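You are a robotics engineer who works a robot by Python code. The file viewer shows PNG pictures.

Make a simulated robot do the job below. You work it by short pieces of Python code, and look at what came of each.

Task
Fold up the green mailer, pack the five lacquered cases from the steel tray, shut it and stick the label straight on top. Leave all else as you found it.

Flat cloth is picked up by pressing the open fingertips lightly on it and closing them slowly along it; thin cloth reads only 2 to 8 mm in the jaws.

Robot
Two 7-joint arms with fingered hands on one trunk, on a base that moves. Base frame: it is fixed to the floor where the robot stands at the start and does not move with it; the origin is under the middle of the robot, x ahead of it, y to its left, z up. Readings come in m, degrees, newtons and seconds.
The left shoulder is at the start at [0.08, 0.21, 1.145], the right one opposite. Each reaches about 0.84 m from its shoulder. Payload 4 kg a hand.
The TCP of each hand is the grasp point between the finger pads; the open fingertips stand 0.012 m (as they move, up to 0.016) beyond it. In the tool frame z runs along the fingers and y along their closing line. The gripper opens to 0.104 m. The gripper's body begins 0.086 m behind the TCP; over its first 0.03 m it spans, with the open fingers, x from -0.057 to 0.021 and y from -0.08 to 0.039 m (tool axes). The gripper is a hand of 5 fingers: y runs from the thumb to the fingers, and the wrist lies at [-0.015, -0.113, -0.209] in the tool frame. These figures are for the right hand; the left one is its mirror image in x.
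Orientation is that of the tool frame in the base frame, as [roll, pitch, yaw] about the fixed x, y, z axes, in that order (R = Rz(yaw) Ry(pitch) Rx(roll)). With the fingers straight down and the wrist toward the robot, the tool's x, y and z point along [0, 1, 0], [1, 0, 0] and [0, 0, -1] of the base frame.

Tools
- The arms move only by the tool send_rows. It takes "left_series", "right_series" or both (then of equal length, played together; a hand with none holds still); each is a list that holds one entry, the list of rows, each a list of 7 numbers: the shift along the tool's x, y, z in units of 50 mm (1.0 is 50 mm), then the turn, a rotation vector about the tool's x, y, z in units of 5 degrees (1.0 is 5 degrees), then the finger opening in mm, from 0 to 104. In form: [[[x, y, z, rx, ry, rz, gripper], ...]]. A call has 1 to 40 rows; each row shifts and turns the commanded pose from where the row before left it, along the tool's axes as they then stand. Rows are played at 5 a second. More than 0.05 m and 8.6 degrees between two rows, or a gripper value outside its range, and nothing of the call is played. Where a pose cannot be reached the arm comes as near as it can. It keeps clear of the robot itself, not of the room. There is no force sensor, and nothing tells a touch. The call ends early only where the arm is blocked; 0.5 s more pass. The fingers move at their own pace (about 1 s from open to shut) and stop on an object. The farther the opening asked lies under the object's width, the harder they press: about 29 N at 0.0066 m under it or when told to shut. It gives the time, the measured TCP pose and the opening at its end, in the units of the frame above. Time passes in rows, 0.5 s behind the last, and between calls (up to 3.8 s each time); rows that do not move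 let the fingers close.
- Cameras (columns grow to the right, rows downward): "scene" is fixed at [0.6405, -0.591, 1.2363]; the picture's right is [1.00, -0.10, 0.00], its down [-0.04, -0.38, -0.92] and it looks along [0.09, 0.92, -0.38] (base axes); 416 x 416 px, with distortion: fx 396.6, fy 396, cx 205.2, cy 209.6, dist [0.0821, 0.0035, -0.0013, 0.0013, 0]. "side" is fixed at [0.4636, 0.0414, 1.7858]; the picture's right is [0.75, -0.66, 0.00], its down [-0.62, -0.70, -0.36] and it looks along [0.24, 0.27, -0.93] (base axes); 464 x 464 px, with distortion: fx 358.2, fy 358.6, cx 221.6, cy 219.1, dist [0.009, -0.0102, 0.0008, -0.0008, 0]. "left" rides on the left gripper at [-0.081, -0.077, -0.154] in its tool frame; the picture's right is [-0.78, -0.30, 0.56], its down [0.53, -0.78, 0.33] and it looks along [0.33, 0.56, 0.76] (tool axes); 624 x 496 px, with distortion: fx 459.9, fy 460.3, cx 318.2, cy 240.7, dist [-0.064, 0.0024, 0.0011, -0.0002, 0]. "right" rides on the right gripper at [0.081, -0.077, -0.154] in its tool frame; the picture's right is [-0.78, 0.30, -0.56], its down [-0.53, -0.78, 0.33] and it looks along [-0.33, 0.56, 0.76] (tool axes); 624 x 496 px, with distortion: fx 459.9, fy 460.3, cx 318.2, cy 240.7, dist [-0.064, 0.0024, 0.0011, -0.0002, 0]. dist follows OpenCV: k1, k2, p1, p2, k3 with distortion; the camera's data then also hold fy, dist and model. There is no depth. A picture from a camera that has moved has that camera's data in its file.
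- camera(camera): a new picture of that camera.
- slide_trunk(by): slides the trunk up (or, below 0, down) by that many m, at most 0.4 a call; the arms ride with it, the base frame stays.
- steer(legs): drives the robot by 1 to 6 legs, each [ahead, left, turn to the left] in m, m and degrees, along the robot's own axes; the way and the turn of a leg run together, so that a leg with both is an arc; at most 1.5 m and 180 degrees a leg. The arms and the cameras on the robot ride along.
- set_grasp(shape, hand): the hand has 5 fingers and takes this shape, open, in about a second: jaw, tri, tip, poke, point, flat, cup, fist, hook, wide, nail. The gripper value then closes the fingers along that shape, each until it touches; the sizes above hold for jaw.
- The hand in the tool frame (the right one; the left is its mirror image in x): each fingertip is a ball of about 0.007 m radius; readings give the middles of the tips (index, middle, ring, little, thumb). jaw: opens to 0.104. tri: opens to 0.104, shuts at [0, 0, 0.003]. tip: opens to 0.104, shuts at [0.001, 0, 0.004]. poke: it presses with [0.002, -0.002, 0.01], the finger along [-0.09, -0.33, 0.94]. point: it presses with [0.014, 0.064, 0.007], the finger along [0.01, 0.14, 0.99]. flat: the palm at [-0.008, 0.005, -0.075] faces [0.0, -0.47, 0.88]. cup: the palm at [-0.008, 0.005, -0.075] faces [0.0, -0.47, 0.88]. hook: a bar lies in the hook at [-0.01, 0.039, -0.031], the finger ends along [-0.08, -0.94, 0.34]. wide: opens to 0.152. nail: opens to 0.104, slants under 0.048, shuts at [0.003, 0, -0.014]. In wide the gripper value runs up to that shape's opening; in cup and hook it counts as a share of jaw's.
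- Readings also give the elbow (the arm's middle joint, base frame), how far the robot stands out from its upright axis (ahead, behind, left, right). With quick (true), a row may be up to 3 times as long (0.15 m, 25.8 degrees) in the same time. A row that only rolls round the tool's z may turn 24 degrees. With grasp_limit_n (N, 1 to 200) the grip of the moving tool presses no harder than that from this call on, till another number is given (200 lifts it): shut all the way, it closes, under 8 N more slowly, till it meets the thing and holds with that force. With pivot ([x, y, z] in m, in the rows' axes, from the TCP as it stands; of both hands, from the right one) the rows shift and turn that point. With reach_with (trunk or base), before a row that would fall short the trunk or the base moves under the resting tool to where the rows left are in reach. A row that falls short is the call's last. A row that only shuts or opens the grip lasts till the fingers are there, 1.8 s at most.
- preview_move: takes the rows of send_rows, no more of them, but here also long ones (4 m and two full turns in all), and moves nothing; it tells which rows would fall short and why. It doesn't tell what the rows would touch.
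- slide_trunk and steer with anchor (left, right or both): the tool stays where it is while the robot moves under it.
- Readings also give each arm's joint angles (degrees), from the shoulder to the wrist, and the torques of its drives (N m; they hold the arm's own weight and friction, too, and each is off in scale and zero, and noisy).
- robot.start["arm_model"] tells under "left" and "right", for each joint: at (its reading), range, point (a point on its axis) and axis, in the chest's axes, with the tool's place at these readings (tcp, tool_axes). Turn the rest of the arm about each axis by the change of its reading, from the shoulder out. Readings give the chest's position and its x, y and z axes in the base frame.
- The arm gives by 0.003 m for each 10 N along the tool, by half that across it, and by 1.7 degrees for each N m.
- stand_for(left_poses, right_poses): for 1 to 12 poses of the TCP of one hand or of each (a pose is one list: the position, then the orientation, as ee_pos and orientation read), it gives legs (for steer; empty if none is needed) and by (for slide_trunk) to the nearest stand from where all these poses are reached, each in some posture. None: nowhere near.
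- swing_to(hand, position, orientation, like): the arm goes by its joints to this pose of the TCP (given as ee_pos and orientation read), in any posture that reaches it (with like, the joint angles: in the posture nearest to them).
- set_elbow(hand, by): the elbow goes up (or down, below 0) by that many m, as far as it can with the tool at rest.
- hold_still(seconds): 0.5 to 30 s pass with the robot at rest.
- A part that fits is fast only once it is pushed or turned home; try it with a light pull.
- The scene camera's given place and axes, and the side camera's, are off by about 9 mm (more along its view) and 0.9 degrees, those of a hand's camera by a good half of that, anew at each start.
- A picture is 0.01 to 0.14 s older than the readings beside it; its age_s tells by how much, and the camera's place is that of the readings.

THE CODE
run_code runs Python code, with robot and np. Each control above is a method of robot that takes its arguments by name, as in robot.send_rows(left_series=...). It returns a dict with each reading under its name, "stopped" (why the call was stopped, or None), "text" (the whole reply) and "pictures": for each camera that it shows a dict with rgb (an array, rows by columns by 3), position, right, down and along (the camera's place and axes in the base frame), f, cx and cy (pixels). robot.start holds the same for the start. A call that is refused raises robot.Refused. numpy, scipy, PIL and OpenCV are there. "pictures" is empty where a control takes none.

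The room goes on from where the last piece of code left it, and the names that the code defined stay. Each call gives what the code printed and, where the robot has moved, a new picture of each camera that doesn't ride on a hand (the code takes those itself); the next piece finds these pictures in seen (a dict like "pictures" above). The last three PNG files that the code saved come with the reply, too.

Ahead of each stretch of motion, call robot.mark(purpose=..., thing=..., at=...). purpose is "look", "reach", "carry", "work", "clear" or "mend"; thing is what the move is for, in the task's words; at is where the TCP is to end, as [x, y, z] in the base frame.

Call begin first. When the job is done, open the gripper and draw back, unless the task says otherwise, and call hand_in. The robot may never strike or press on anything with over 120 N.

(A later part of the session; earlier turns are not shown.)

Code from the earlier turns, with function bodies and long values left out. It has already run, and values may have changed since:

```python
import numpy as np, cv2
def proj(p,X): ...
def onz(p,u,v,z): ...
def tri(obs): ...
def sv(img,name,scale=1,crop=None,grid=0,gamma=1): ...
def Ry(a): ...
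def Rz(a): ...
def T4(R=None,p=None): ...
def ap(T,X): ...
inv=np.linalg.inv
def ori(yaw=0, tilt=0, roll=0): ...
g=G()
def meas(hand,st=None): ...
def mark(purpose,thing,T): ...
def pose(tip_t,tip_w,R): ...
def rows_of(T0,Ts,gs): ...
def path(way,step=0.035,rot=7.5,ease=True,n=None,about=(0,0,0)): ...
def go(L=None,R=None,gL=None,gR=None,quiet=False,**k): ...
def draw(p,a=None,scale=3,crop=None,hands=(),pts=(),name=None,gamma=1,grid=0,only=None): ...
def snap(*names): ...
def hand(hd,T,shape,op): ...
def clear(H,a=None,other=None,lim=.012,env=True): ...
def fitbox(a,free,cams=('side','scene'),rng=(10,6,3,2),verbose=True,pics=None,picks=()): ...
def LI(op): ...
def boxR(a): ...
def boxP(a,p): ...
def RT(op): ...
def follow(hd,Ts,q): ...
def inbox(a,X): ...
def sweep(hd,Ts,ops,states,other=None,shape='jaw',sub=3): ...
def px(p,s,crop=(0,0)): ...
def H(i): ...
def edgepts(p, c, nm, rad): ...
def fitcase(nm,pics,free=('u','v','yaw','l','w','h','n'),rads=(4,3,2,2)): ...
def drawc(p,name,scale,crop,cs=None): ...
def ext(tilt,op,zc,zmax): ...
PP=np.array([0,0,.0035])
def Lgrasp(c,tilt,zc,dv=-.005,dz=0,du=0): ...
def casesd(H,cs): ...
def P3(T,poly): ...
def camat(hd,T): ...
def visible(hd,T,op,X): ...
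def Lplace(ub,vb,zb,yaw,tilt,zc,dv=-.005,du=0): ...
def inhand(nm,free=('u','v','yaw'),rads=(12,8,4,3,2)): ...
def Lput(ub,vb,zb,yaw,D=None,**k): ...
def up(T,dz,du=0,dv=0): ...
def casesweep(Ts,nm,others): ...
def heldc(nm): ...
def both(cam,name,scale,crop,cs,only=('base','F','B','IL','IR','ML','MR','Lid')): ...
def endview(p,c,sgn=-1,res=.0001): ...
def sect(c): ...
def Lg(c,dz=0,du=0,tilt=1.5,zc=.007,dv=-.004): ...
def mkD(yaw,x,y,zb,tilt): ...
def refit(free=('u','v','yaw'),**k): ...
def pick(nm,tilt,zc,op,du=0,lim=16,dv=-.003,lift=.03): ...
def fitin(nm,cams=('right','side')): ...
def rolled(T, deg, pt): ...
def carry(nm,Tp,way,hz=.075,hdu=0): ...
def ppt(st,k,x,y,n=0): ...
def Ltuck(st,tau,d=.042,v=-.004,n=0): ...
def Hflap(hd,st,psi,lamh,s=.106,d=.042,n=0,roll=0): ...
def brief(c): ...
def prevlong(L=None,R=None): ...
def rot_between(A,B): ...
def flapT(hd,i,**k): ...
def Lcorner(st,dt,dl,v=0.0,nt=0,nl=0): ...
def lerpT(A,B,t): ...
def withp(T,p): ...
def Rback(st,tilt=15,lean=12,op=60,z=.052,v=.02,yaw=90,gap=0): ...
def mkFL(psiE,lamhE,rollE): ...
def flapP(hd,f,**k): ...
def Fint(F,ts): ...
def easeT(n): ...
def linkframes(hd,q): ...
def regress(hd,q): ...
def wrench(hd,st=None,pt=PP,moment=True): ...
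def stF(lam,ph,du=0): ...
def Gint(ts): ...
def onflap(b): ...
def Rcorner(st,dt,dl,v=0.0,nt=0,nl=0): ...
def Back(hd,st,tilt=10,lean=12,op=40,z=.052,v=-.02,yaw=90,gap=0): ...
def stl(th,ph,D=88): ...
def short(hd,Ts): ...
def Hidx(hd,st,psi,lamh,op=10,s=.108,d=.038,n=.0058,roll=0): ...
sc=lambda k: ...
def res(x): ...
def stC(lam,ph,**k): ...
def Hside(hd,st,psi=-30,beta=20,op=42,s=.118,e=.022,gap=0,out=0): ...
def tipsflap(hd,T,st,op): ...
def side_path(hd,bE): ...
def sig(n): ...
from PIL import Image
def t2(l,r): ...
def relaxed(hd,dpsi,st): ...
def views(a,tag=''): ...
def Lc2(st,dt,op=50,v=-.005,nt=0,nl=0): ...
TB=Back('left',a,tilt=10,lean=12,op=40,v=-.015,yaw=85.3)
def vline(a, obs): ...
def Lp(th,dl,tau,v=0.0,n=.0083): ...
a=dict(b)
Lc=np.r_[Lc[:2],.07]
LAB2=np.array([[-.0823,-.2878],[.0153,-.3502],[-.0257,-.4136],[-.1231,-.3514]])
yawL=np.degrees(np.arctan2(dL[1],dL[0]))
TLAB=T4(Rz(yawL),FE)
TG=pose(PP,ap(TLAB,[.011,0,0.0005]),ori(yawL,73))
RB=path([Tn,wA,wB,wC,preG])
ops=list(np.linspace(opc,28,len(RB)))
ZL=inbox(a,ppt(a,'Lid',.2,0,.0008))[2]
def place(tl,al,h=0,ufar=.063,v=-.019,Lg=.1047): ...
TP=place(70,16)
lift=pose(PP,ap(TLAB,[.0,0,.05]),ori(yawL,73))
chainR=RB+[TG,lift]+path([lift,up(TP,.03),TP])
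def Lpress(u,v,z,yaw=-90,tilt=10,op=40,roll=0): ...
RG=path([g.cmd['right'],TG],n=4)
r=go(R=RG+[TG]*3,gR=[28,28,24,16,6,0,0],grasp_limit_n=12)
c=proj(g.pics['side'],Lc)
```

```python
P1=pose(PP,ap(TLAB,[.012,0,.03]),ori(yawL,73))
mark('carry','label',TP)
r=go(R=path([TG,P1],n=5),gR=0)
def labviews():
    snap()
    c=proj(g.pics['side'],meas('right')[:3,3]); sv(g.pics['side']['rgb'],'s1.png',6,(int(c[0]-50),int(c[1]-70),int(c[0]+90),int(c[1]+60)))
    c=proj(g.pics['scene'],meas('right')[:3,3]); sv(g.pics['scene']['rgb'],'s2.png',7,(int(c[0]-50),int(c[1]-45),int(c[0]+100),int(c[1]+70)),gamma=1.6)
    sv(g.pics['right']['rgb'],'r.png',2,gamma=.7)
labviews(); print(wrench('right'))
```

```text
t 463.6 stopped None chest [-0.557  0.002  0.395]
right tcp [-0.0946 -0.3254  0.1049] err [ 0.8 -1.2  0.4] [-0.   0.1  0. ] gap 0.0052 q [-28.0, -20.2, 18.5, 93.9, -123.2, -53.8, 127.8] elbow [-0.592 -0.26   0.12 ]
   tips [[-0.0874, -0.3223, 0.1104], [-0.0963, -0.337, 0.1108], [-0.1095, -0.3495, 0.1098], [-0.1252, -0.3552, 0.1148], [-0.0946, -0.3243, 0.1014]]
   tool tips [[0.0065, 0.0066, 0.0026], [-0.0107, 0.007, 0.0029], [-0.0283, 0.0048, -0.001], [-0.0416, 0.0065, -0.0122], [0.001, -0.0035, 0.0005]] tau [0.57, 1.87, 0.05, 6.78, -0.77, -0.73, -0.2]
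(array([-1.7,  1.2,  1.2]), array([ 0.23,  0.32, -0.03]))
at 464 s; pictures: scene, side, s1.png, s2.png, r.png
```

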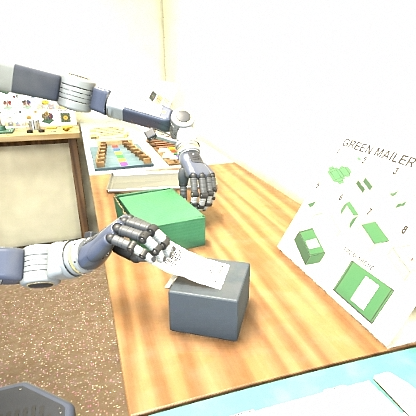

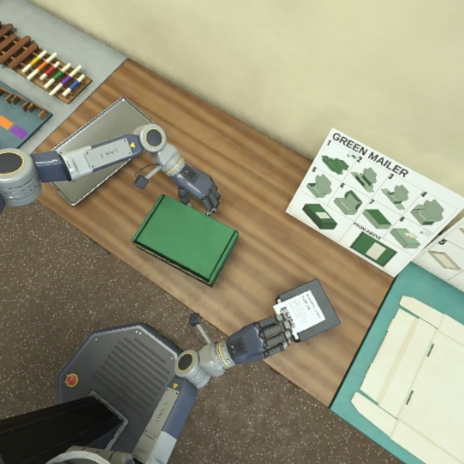

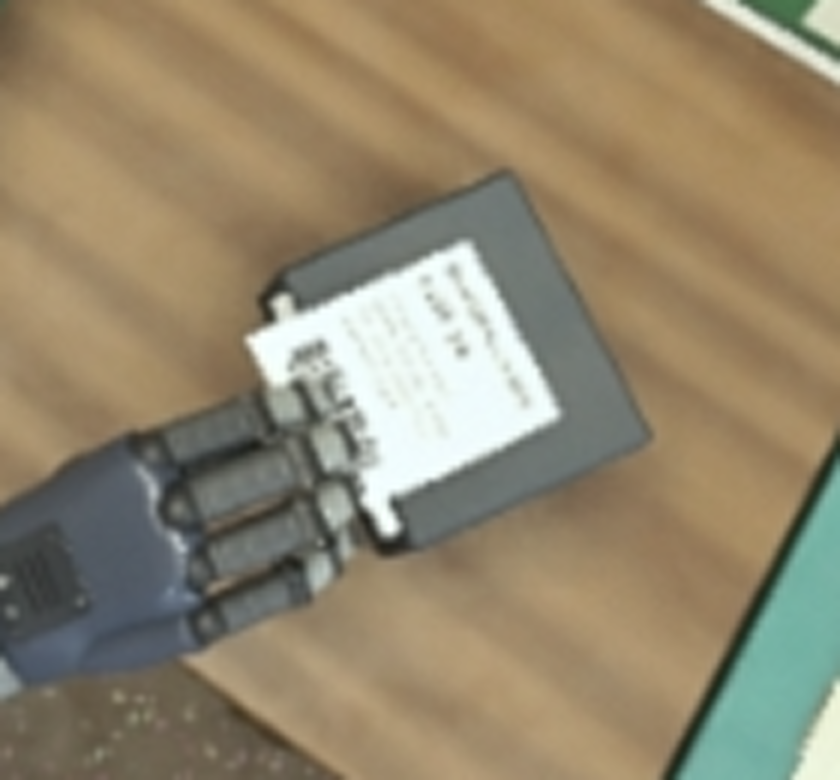

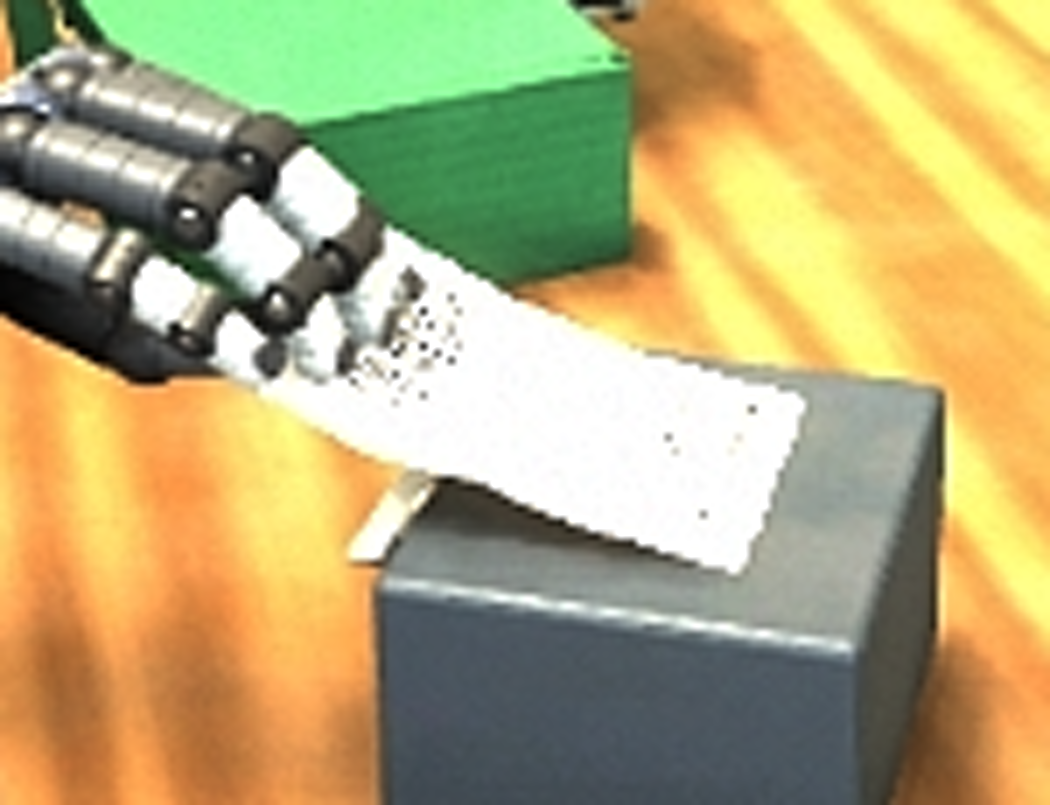

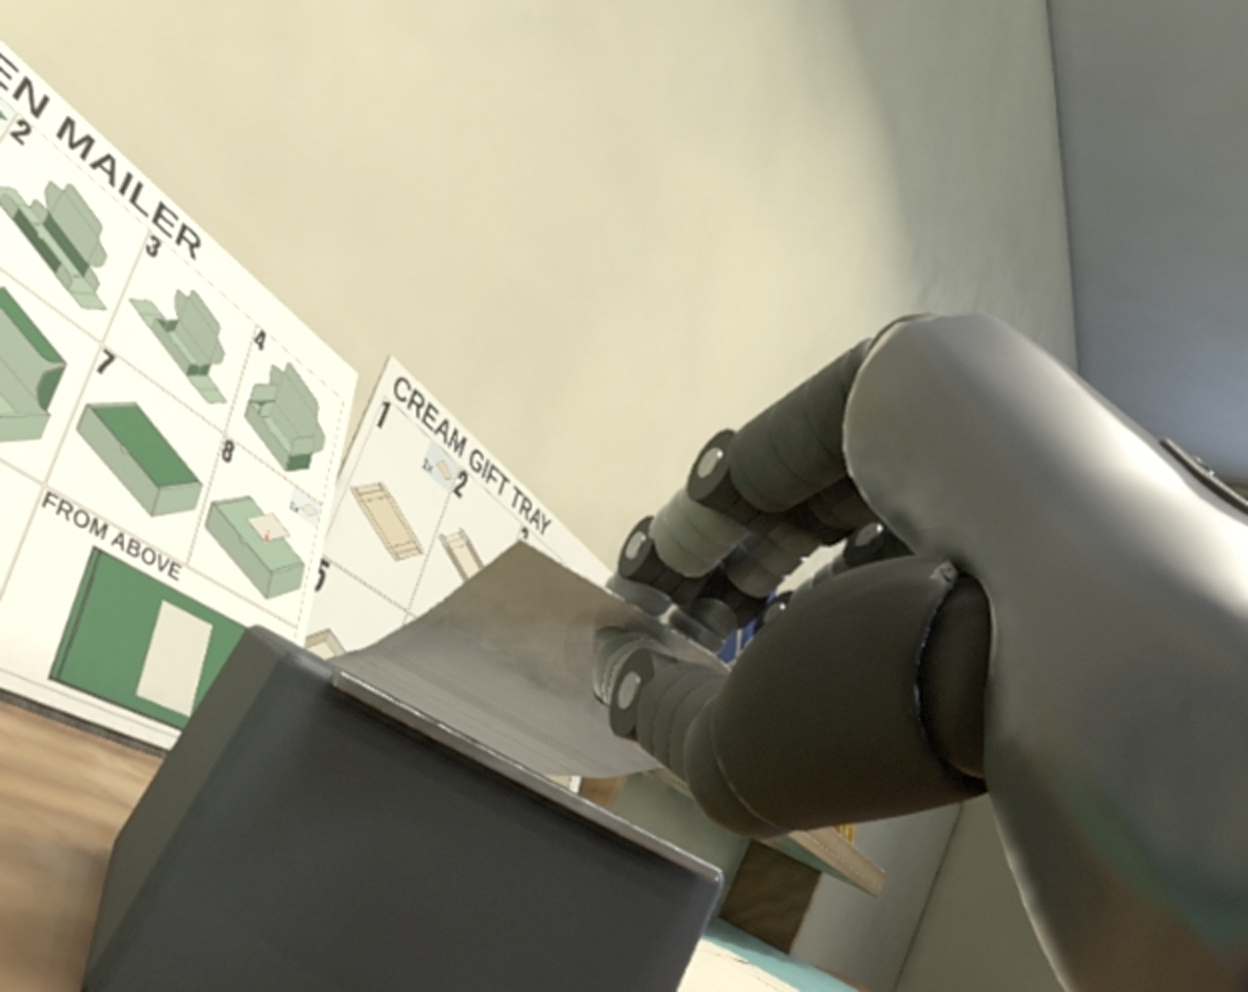

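```python
P2=pose(PP,[-.096,-.312,.15],ori(-30,76)); P3_=pose(PP,[-.098,-.225,.178],ori(-18,80))
RC=path([P1,P2,P3_],step=.025); print(len(RC),short('right',RC))
mark('carry','label',TP)
r=go(R=RC,gR=0)
labviews()
```

```text
8 ok
t 465.5 stopped None chest [-0.557  0.003  0.395]
right tcp [-0.0997 -0.2238  0.1788] err [1.6 0.2 0.2] [ 0.1 -0.  -0.3] gap 0.0052 q [-35.0, -23.8, 12.8, 105.2, -128.1, -52.9, 126.1] elbow [-0.599 -0.283  0.127]
   tips [[-0.0941, -0.2188, 0.1849], [-0.0992, -0.2352, 0.1852], [-0.1088, -0.2506, 0.1837], [-0.1231, -0.2598, 0.1872], [-0.0995, -0.2228, 0.1753]]
   tool tips [[0.0065, 0.0066, 0.0026], [-0.0107, 0.007, 0.0029], [-0.0283, 0.0048, -0.001], [-0.0416, 0.0065, -0.0122], [0.001, -0.0035, 0.0005]] tau [0.38, 1.99, 0.46, 6.59, -0.76, -0.49, -0.2]
at 465 s; pictures: scene, side, s1.png, s2.png, r.png
```

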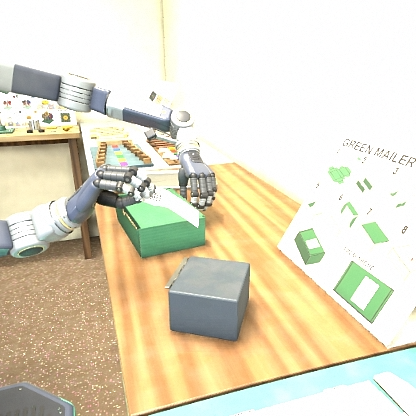

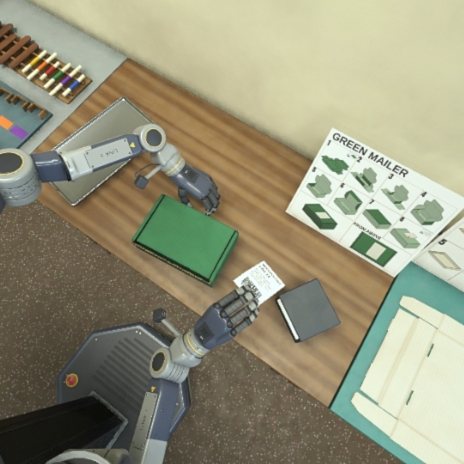

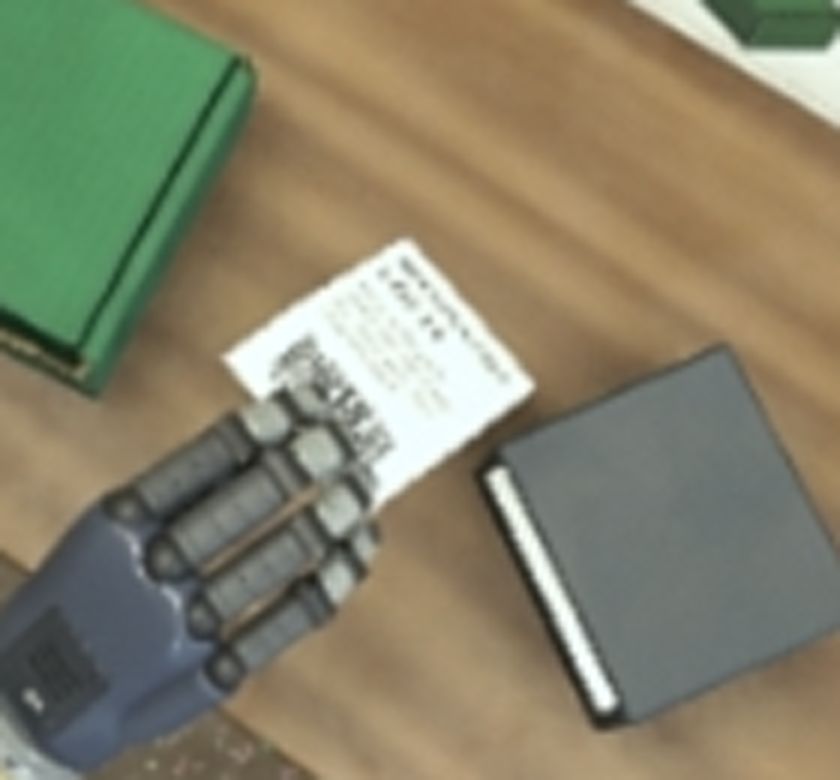

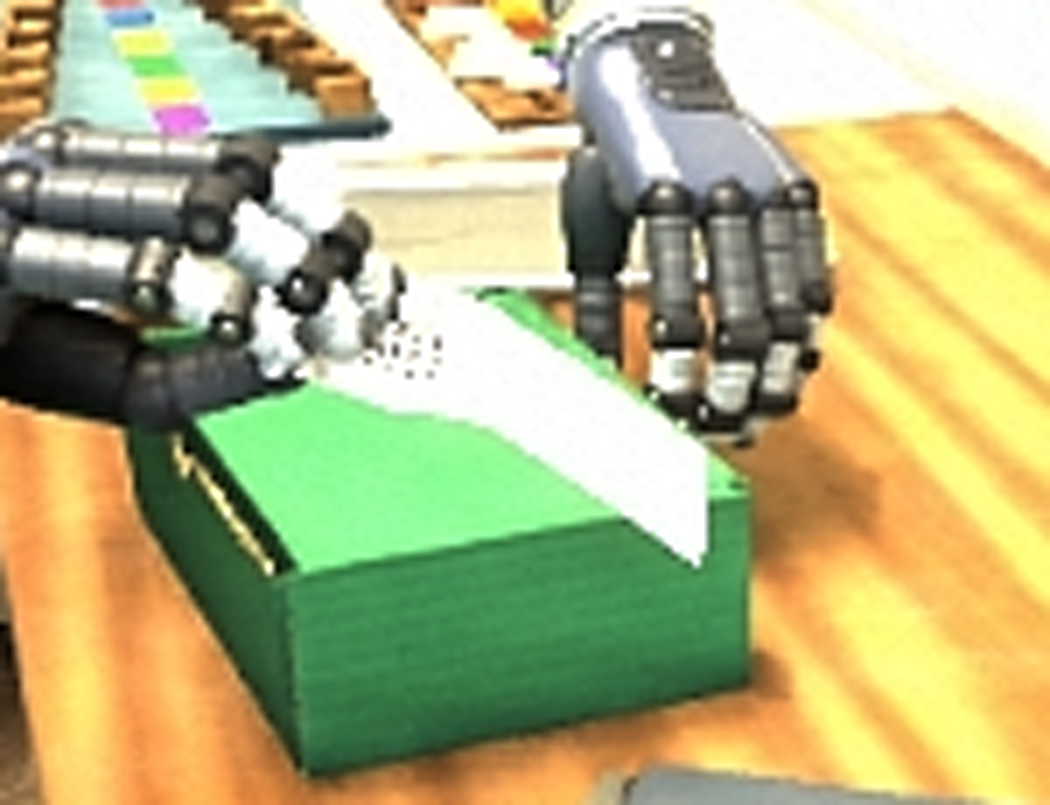

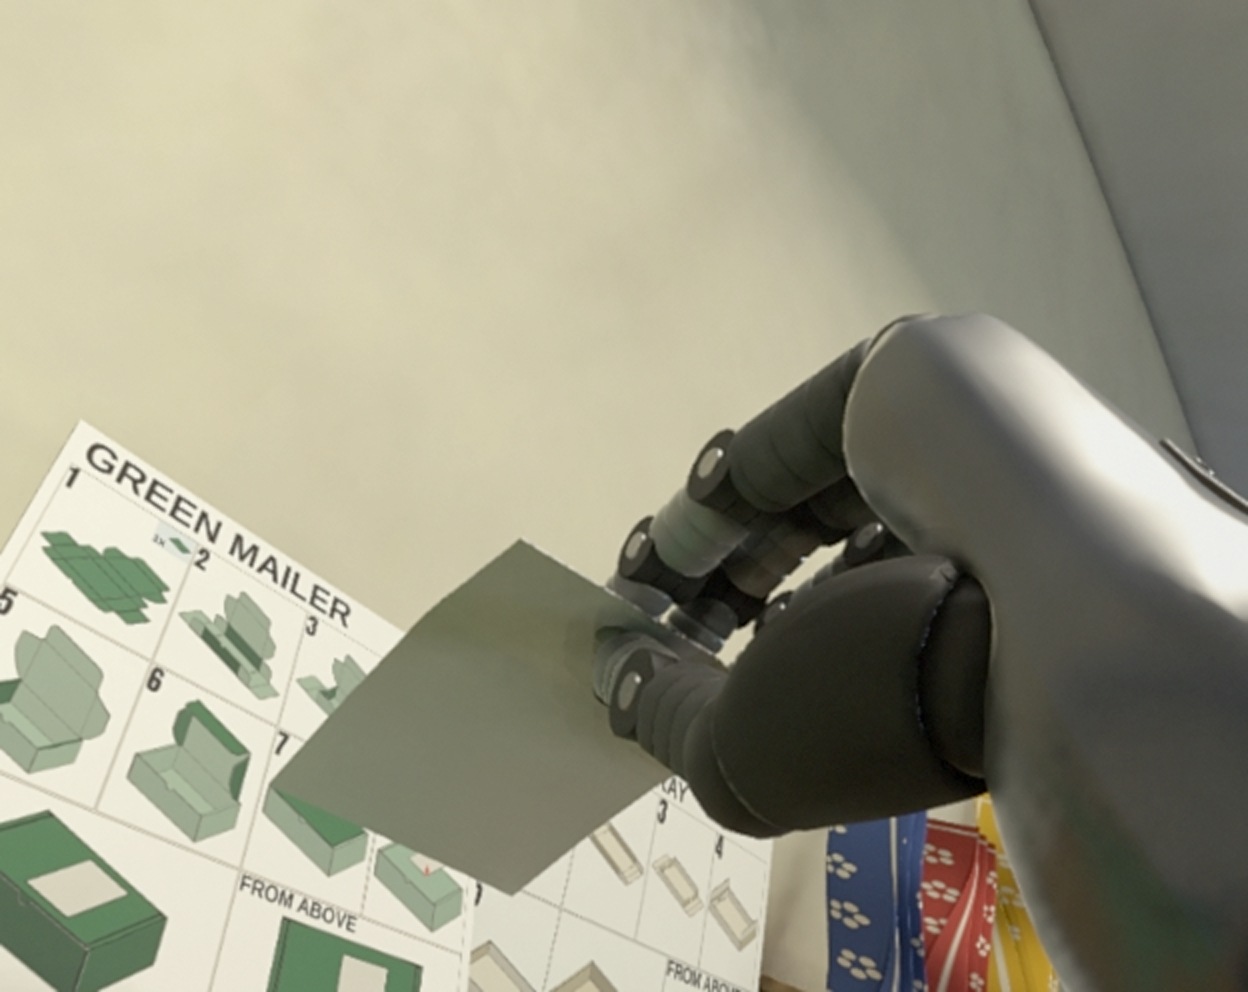

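```python
def crops():
    c=proj(g.pics['side'],meas('right')[:3,3]); cs=(int(c[0]-50),int(c[1]-70))
    c=proj(g.pics['scene'],meas('right')[:3,3]); return cs,(int(c[0]-50),int(c[1]-45))
cs,cc=crops(); SD,S_,R_=g.pics['side'],g.pics['scene'],g.pics['right']
def T3(sd=None,sc=None,r=None,l=None):
    o=[]
    if sd: o.append((g.pics['side'],*px(sd,6,cs)))
    if sc: o.append((g.pics['scene'],*px(sc,7,cc)))
    if r: o.append((g.pics['right'],*px(r,2)))
    if l: o.append((g.pics['left'],*px(l,2)))
    X,e=tri(o); return X,e
C={'fl':T3((409,237),(708,447),(270,781)),'fr':T3((537,384),(700,568),(512,895)),'nl':T3((221,357),None,(520,539))}
Tm=meas('right'); Hf=T4(Rz(-18),ap(Tm,PP))
for k,(X,e) in C.items(): print(k,X.round(4),e,'yawframe',ap(inv(Hf),X).round(4),'tool',ap(inv(Tm),X).round(4))
d=C['fl'][0]-C['fr'][0]; print('far edge',np.linalg.norm(d),'yaw',np.degrees(np.arctan2(-d[0],d[1])),'roll',np.degrees(np.arcsin(d[2]/np.linalg.norm(d))))
d=C['fl'][0]-C['nl'][0]; print('left edge',np.linalg.norm(d),'yaw',np.degrees(np.arctan2(d[1],d[0])),'pitch',np.degrees(np.arcsin(d[2]/np.linalg.norm(d))))
```

```text
fl [-0.0041 -0.2146  0.1277] [0.0006, 0.0003, 0.0005] yawframe [ 0.0847  0.0383 -0.0505] tool [ 0.0387 -0.0351  0.0954]
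fr [-0.0268 -0.2869  0.1262] [0.0007, 0.0017, 0.0012] yawframe [ 0.0854 -0.0375 -0.052 ] tool [-0.0371 -0.0362  0.0969]
nl [-0.0978 -0.185   0.1849] [0.0001, 0.0001] yawframe [-0.0136  0.0375  0.0067] tool [ 0.0374  0.0041 -0.0113]
far edge 0.07579563436549298 yaw -17.422943170691415 roll 1.123773713757882
left edge 0.11371012158368426 yaw -17.532248148965575 pitch -30.17579799456644
at 465 s; pictures: none, as the robot has not moved
```

```python
c=proj(g.pics['side'],boxP(a,[0,0,.07])); cb=(int(c[0]-62),int(c[1]-55),int(c[0]+62),int(c[1]+55))
draw(g.pics['side'],a,9,cb,name='s1.png',only=('Lid','F')); sv(g.pics['side']['rgb'],'s0.png',9,cb); print(cb)
draw(g.pics['left'],a,2,None,name='l.png',only=('Lid','F','MR'))
```

```text
(122, 180, 246, 290)
at 465 s; pictures: s1.png, s0.png, l.png
```

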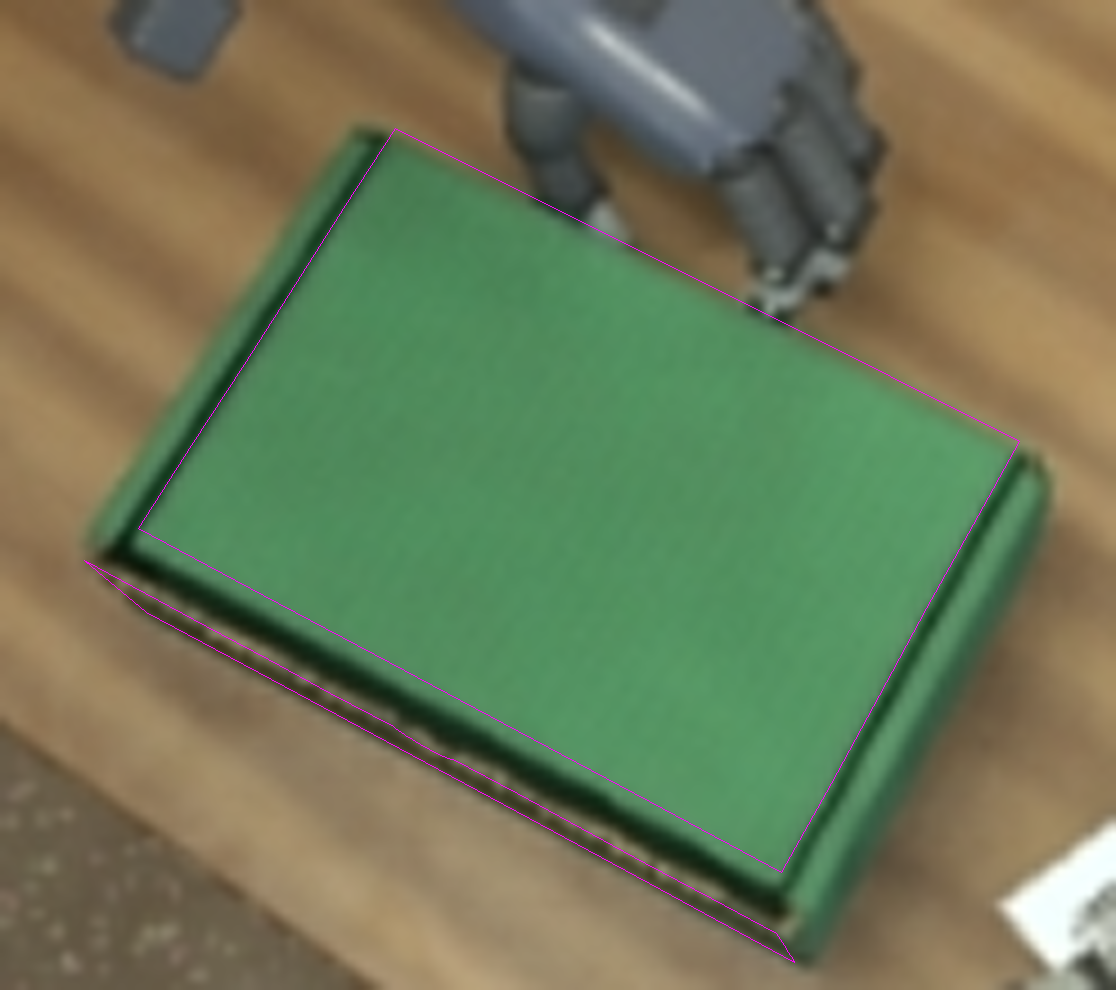

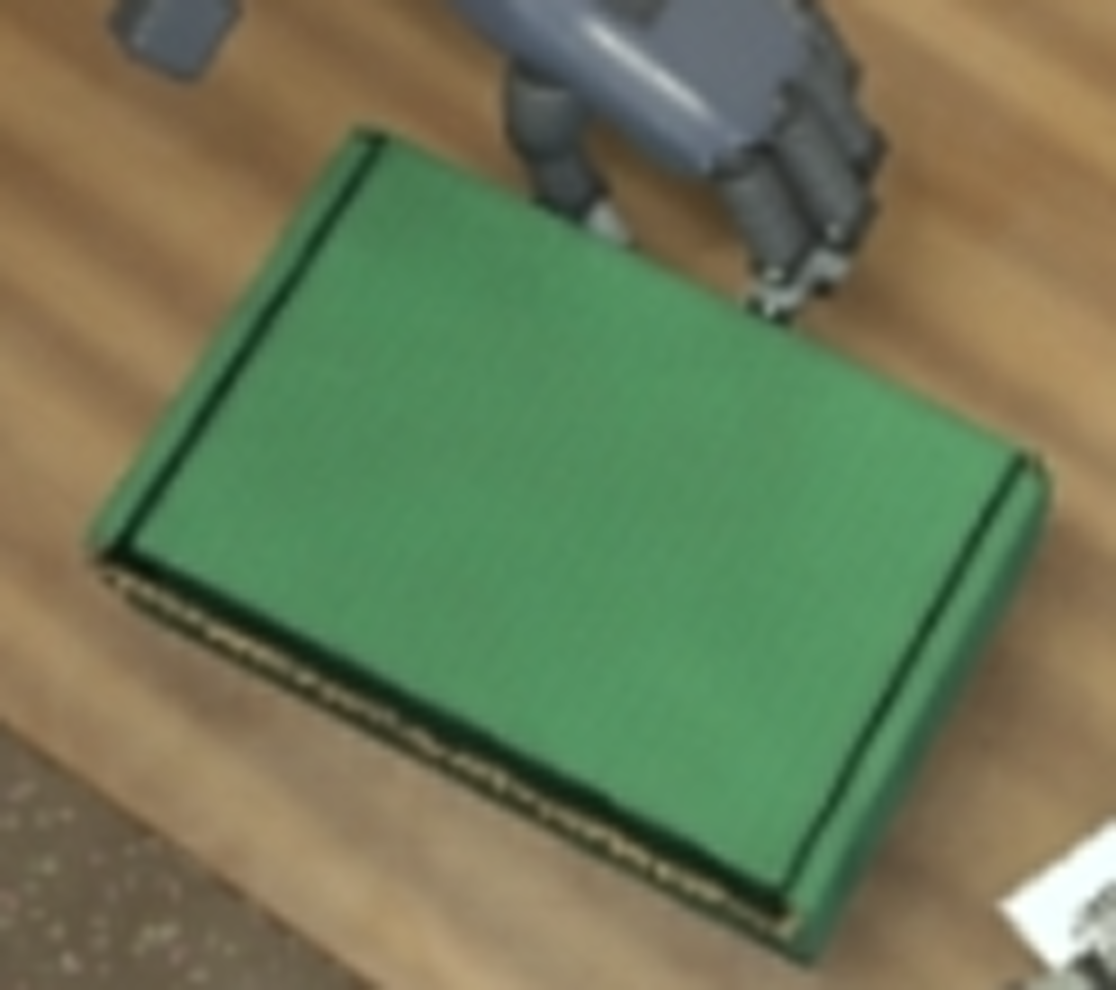

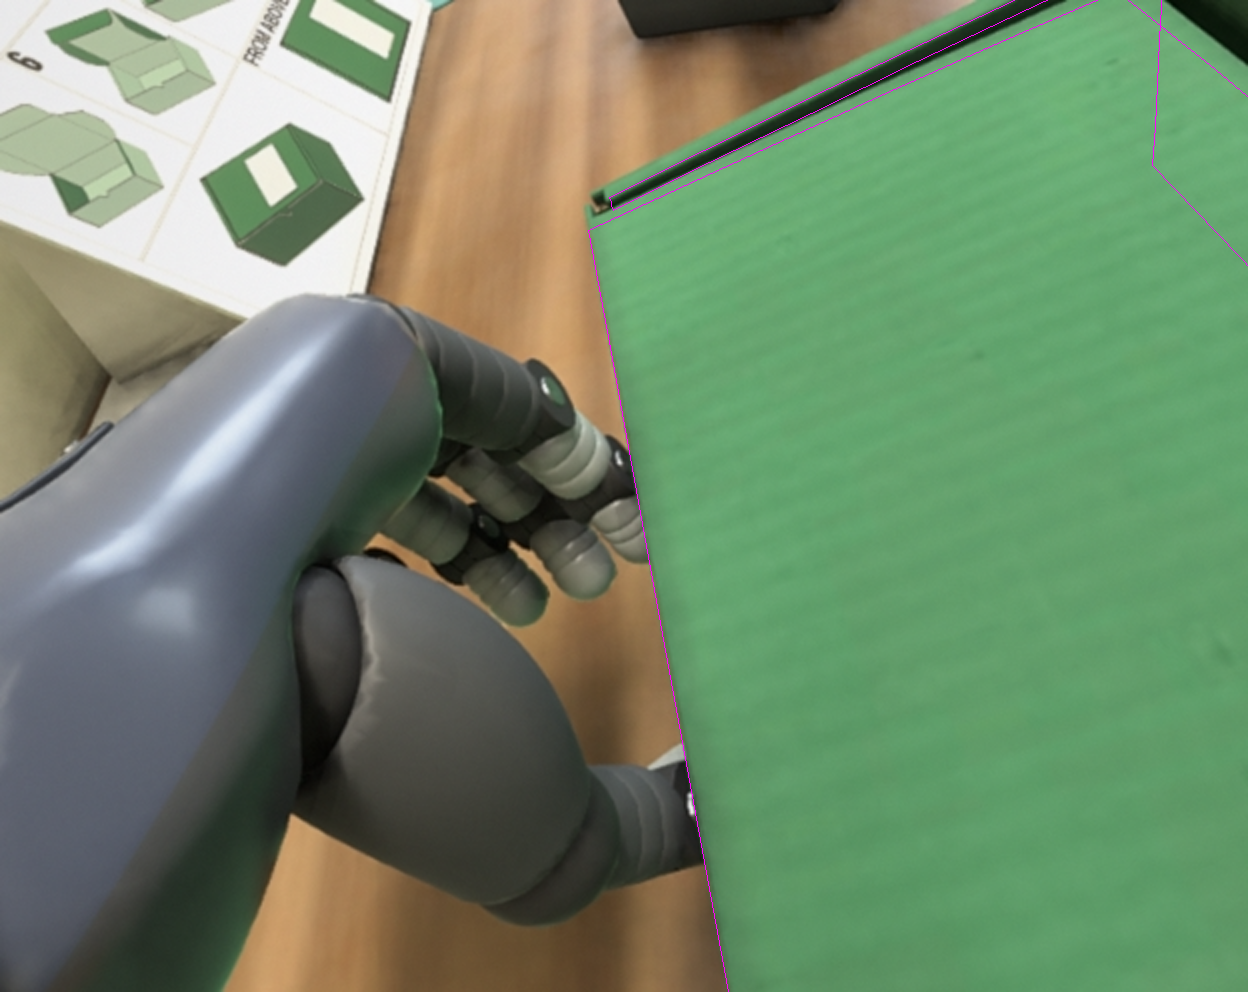

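```python
LIDC=np.array([onz(g.pics['side'],*px(q,9,cb),z) for q,z in[((385,140),.0706),((1020,455),.0706),((778,886),.067),((133,543),.067)]])
print(inbox(a,LIDC).round(4))
def yawof(Q):
    d1=Q[0]-Q[1]+Q[3]-Q[2]; d2=Q[0]-Q[3]+Q[1]-Q[2]; return np.degrees(np.arctan2(-d1[0],d1[1])),np.degrees(np.arctan2(d2[1],d2[0]))
print(yawof(LIDC), inbox(a,LIDC.mean(0)))
UF=.0625; VL=-.0195; ZF=.0702
def Rl(du,h,tilt,dyaw=-.5,v=VL,uf=None): return pose(PP,boxP(a,[(UF if uf is None else uf)-du,v,ZF+h]),boxR(a)@ori(dyaw,tilt))
THV=Rl(.085,.051+.013,80)
mid=pose(PP,boxP(a,[-.035,-.085,.165]),ori(-4,80))
RC=path([g.cmd['right'],mid,THV],step=.025); print(len(RC))
def Lpr(u,v,z,op=30,lean=-6,yaw=83,tilt=0):
    R=boxR(a)@Ry(lean)@ori(-yaw,tilt); return pose((LI(op)+RT(op))/2,boxP(a,[u,v,z]),R)
TLp=Lpr(.05,VL,ZF+.0075); print(inbox(a,ap(TLp,np.array([LI(30),[.011,.0225,.003],RT(30)]))).round(4))
TLh=Lpr(.088,VL+.005,.112)
LC=path([g.cmd['left'],withp(lerpT(TB,TLh,.4),boxP(a,[.103,.005,.08])),TLh],n=len(RC))
sweep('left',[TB]+LC,30,a,other=hand('right',THV,'jaw',0))
print(clear(hand('left',TLp,'jaw',30),a,other=hand('right',Rl(.097,.028,72),'jaw',20),lim=.04))
print(clear(hand('right',THV,'jaw',0),a,lim=.04)); sweep('right',RC,0,a,other=hand('left',TLh,'jaw',30))
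opsL=list(np.linspace(40,30,len(RC)))
r=robot.preview_move(left_series=[rows_of(g.cmd['left'],LC+[TLp],opsL+[30])],right_series=[rows_of(g.cmd['right'],RC+[Rl(.097,.028,72)],[0]*(len(RC)+1))]); print(r['text'][:100])
```

```text
[[ 0.075   0.1079  0.0706]
 [ 0.0761 -0.1098  0.0706]
 [-0.0684 -0.1085  0.067 ]
 [-0.069   0.1061  0.067 ]]
(np.float64(6.329699218998413), np.float64(6.203696183565432)) [ 0.00342    -0.00105394  0.0688    ]
11
[[ 0.0498 -0.0422  0.077 ]
 [ 0.0666 -0.0406  0.0797]
 [ 0.0502  0.0032  0.0784]]
{'B': ('i3', -2.0, 0), 'Lid': ('t2', -0.4, 0)}
{'B': ('r3', 7.0), 'Lid': ('i3', 0.2)}
{'F': ('t0', 35.1), 'Lid': ('t2', 38.9), 'Tuck': ('t2', 38.9)}
{}
every row is in reach
left fingertips at the last pose, as now bent (base frame): [[0.659, 0.304, 0.
at 465 s; pictures: scene, side
```

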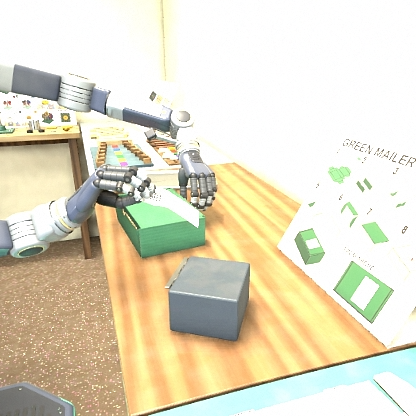

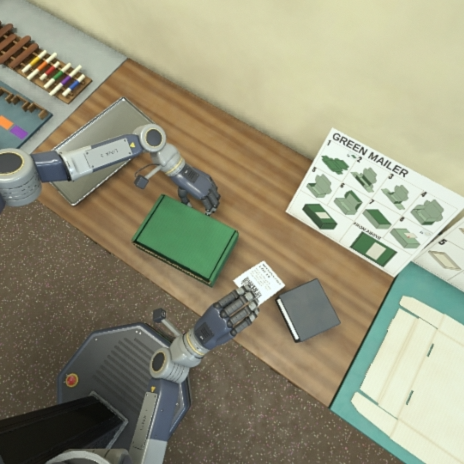

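```python
UF=.061; a['yaw']=6.15
THV=Rl(.085,.051+.013,80); RC=path([g.cmd['right'],mid,THV],step=.025)
TLh=Lpr(.088,VL+.005,.112,tilt=1.8)
LC=path([g.cmd['left'],withp(lerpT(TB,TLh,.25),boxP(a,[.104,.008,.068])),TLh],n=len(RC)); opsL=list(np.linspace(40,30,len(RC)))
r=robot.preview_move(left_series=[rows_of(g.cmd['left'],LC,opsL)],right_series=[rows_of(g.cmd['right'],RC,[0]*len(RC))]); print(r['text'][:40])
def lv2():
    snap()
    sv(g.pics['side']['rgb'],'s0.png',7,cb); sv(g.pics['scene']['rgb'],'s2.png',7,(100,150,230,260),gamma=1.6)
    B1=Image.open('s0.png');B2=Image.open('s2.png');V=Image.new('RGB',(B1.width+B2.width,770));V.paste(B1,(0,0));V.paste(B2,(B1.width,0)); V.save('fx.png')
    import os; os.remove('s0.png'); os.remove('s2.png')
    sv(g.pics['left']['rgb'],'l.png',2); sv(g.pics['right']['rgb'],'r.png',2,gamma=.7)
if 'short' not in r['text']:
    mark('carry','label',THV)
    r=go(L=LC,R=RC,gL=opsL,gR=0)
    lv2()
```

```text
every row is in reach
left fingertips at
t 468.0 stopped None chest [-0.557  0.003  0.395]
left tcp [ 0.0414 -0.0108  0.1138] err [-0.8 -1.1 -1.8] [-0.   0.2 -0.1] gap 0.0306 q [17.1, 87.9, -103.4, 59.2, -59.3, 43.8, 129.5] elbow [-0.2    0.316  0.386]
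   tips [[0.042, -0.0346, 0.1106], [0.0572, -0.03, 0.1118], [0.0726, -0.0269, 0.1184], [0.0862, -0.026, 0.1316], [0.037, 0.0113, 0.1096]]
   tool tips [[-0.0051, 0.0231, 0.0037], [0.0108, 0.0221, 0.0041], [0.0271, 0.0228, -0.0009], [0.0418, 0.0255, -0.0125], [0.0003, -0.0227, 0.0033]] tau [-0.17, 13.97, 5.45, -0.59, 0.51, -0.54, -0.02]
right tcp [-0.0732 -0.0272  0.1346] err [ 1.5  0.1 -0.2] [ 0.1 -0.3  0.1] gap 0.0046 q [-46.9, -8.9, 7.2, 87.3, -139.1, -50.9, 135.3] elbow [-0.53  -0.251  0.101]
   tips [[-0.0702, -0.0203, 0.1407], [-0.0684, -0.0367, 0.1414], [-0.0706, -0.0554, 0.1395], [-0.0799, -0.0697, 0.143], [-0.0732, -0.0271, 0.1303]]
   tool tips [[0.0065, 0.0066, 0.0026], [-0.01, 0.0074, 0.0026], [-0.0283, 0.0048, -0.001], [-0.0416, 0.0065, -0.0122], [0.0001, -0.0042, 0.0008]] tau [0.37, 4.63, 0.02, 6.64, -0.68, -0.63, -0.15]
at 468 s; pictures: scene, side, fx.png, l.png, r.png
```

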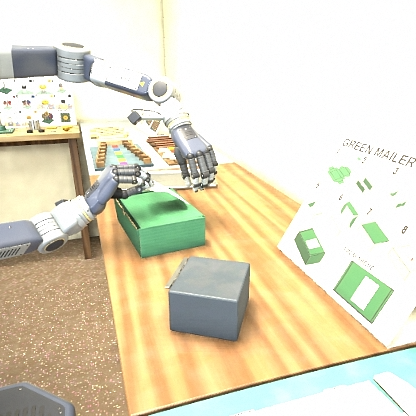

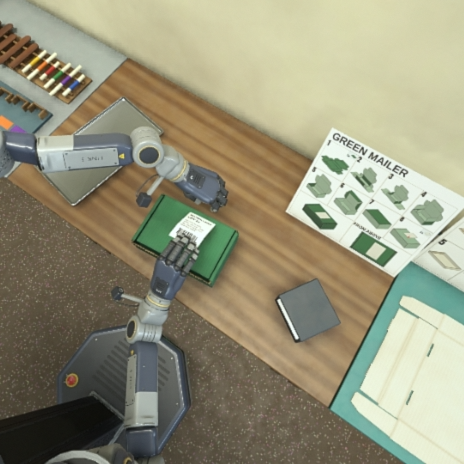

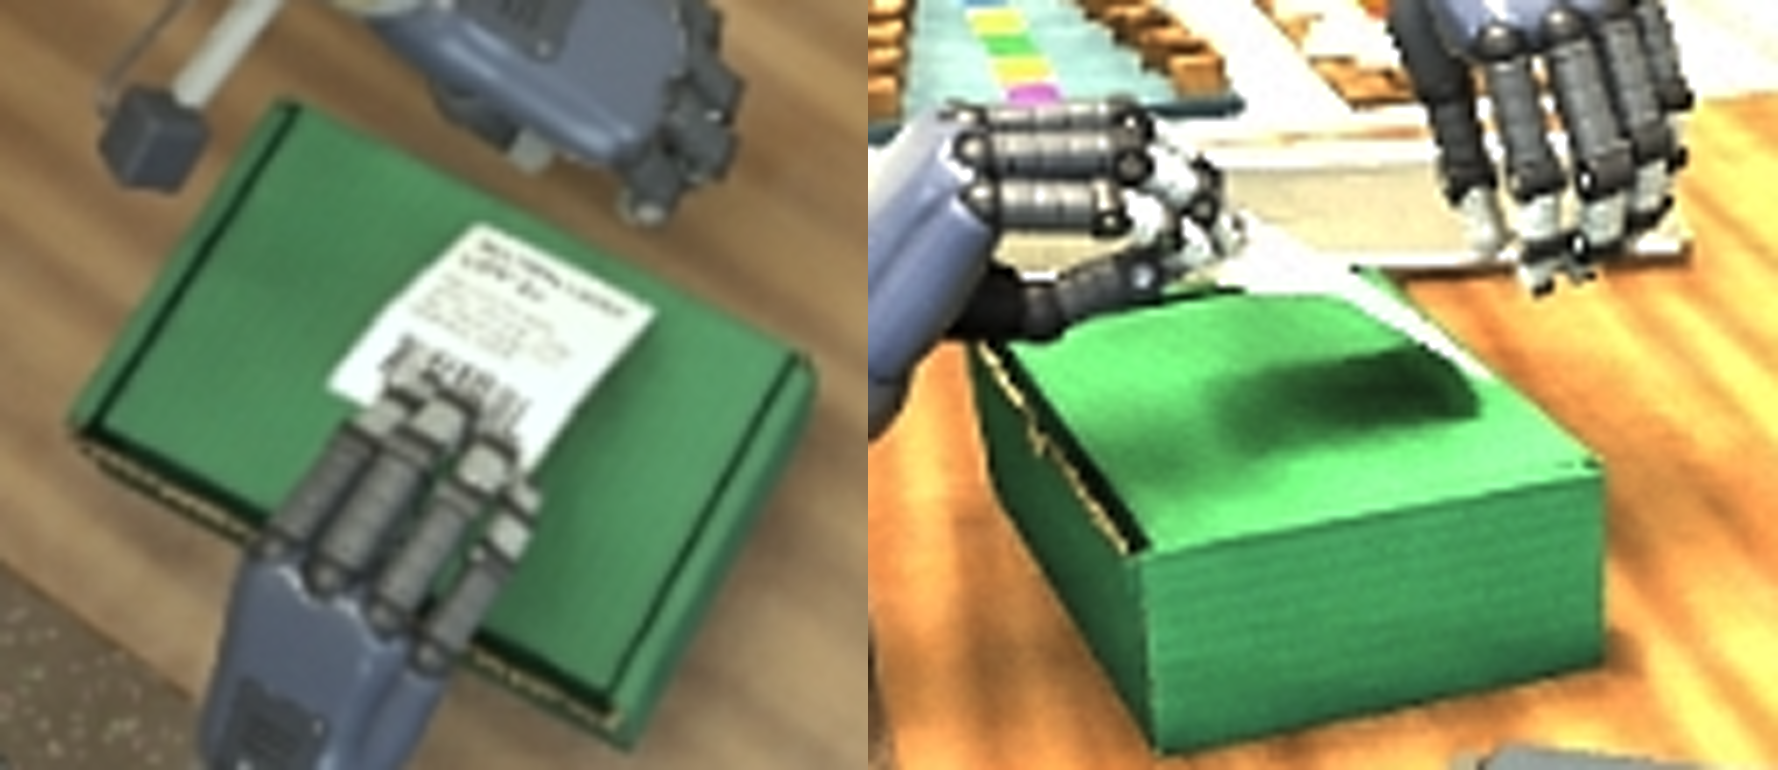

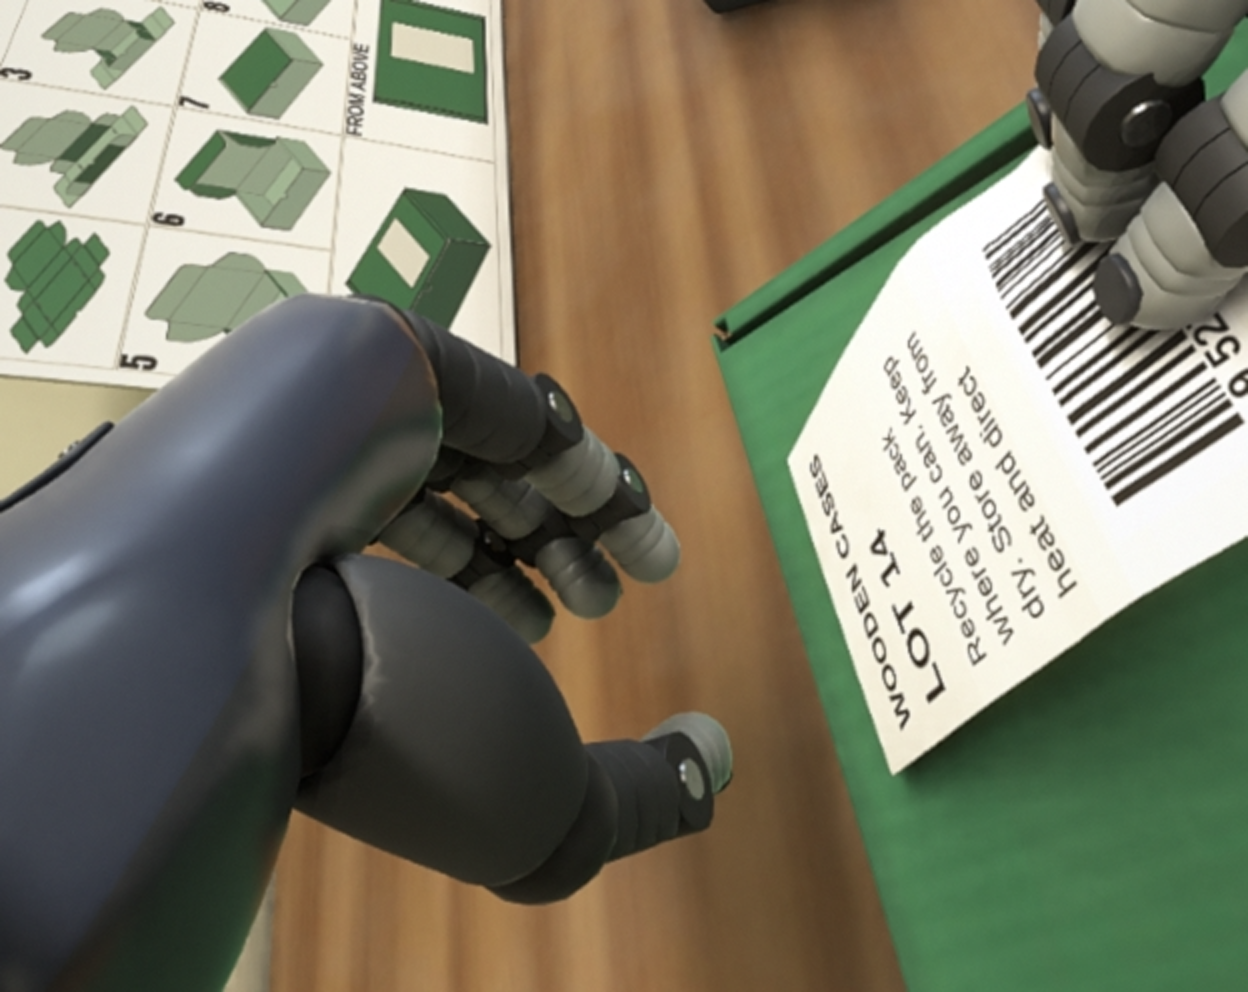

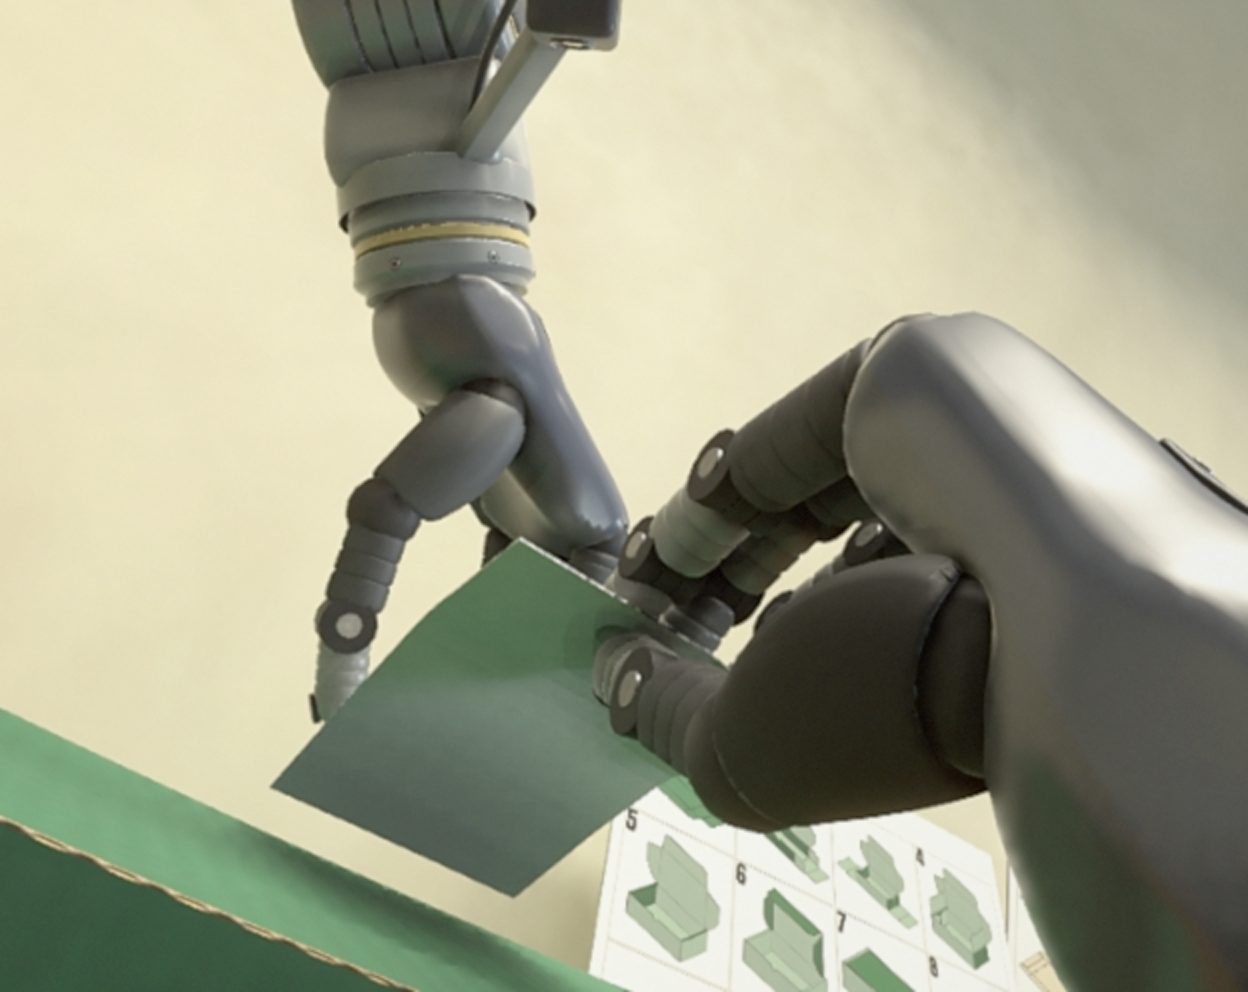

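```python
SD,S_,R_,L_=[g.pics[k] for k in('side','scene','right','left')]
out={}
for k,sd,r_,l_ in[('fl',(476,222),(271,787),(895,775)),('fr',(657,311),(513,898),(788,460))]:
    X,e=tri([(SD,*px(sd,7,cb)),(R_,*px(r_,2)),(L_,*px(l_,2))]); out[k]=X; print(k,inbox(a,X).round(4),e, 'side only',inbox(a,onz(SD,*px(sd,7,cb),X[2])).round(4),'L only',inbox(a,onz(L_,*px(l_,2),X[2])).round(4))
X,e=tri([(SD,*px((326,386),7,cb)),(R_,*px((520,539),2))]); print('nl',inbox(a,X).round(4),e)
print('lid rear edge L cam',[inbox(a,onz(L_,*px(q,2),.0706)).round(4) for q in[(716,350),(805,660),(903,988)]])
print('lid corners side',[inbox(a,onz(SD,*px(q,7,cb),z)).round(4) for q,z in[((299,109),.0706),((793,354),.0706),((605,689),.067),((103,422),.067)]])
print(inbox(a,ap(meas('right'),PP)).round(4), inbox(a,ap(g.cmd['right'],PP)).round(4))
```

```text
fl [0.062  0.0185 0.0831] [0.0006, 0.0005, 0.0009] side only [0.0621 0.0192 0.0831] L only [0.0619 0.0176 0.0831]
fr [ 0.063  -0.0581  0.0829] [0.0006, 0.0015, 0.001] side only [ 0.0629 -0.0587  0.0829] L only [ 0.0626 -0.0591  0.0829]
nl [-0.034   0.0181  0.1412] [0.0004, 0.0004]
lid rear edge L cam [array([ 0.0782, -0.1124,  0.0706]), array([ 0.0798, -0.0166,  0.0706]), array([0.0796, 0.0537, 0.0706])]
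lid corners side [array([0.0749, 0.1079, 0.0706]), array([ 0.0759, -0.1098,  0.0706]), array([-0.0685, -0.1085,  0.067 ]), array([-0.0689,  0.1064,  0.067 ])]
[-0.0225 -0.0195  0.134 ] [-0.024  -0.0195  0.1342]
at 468 s; pictures: none, as the robot has not moved
```

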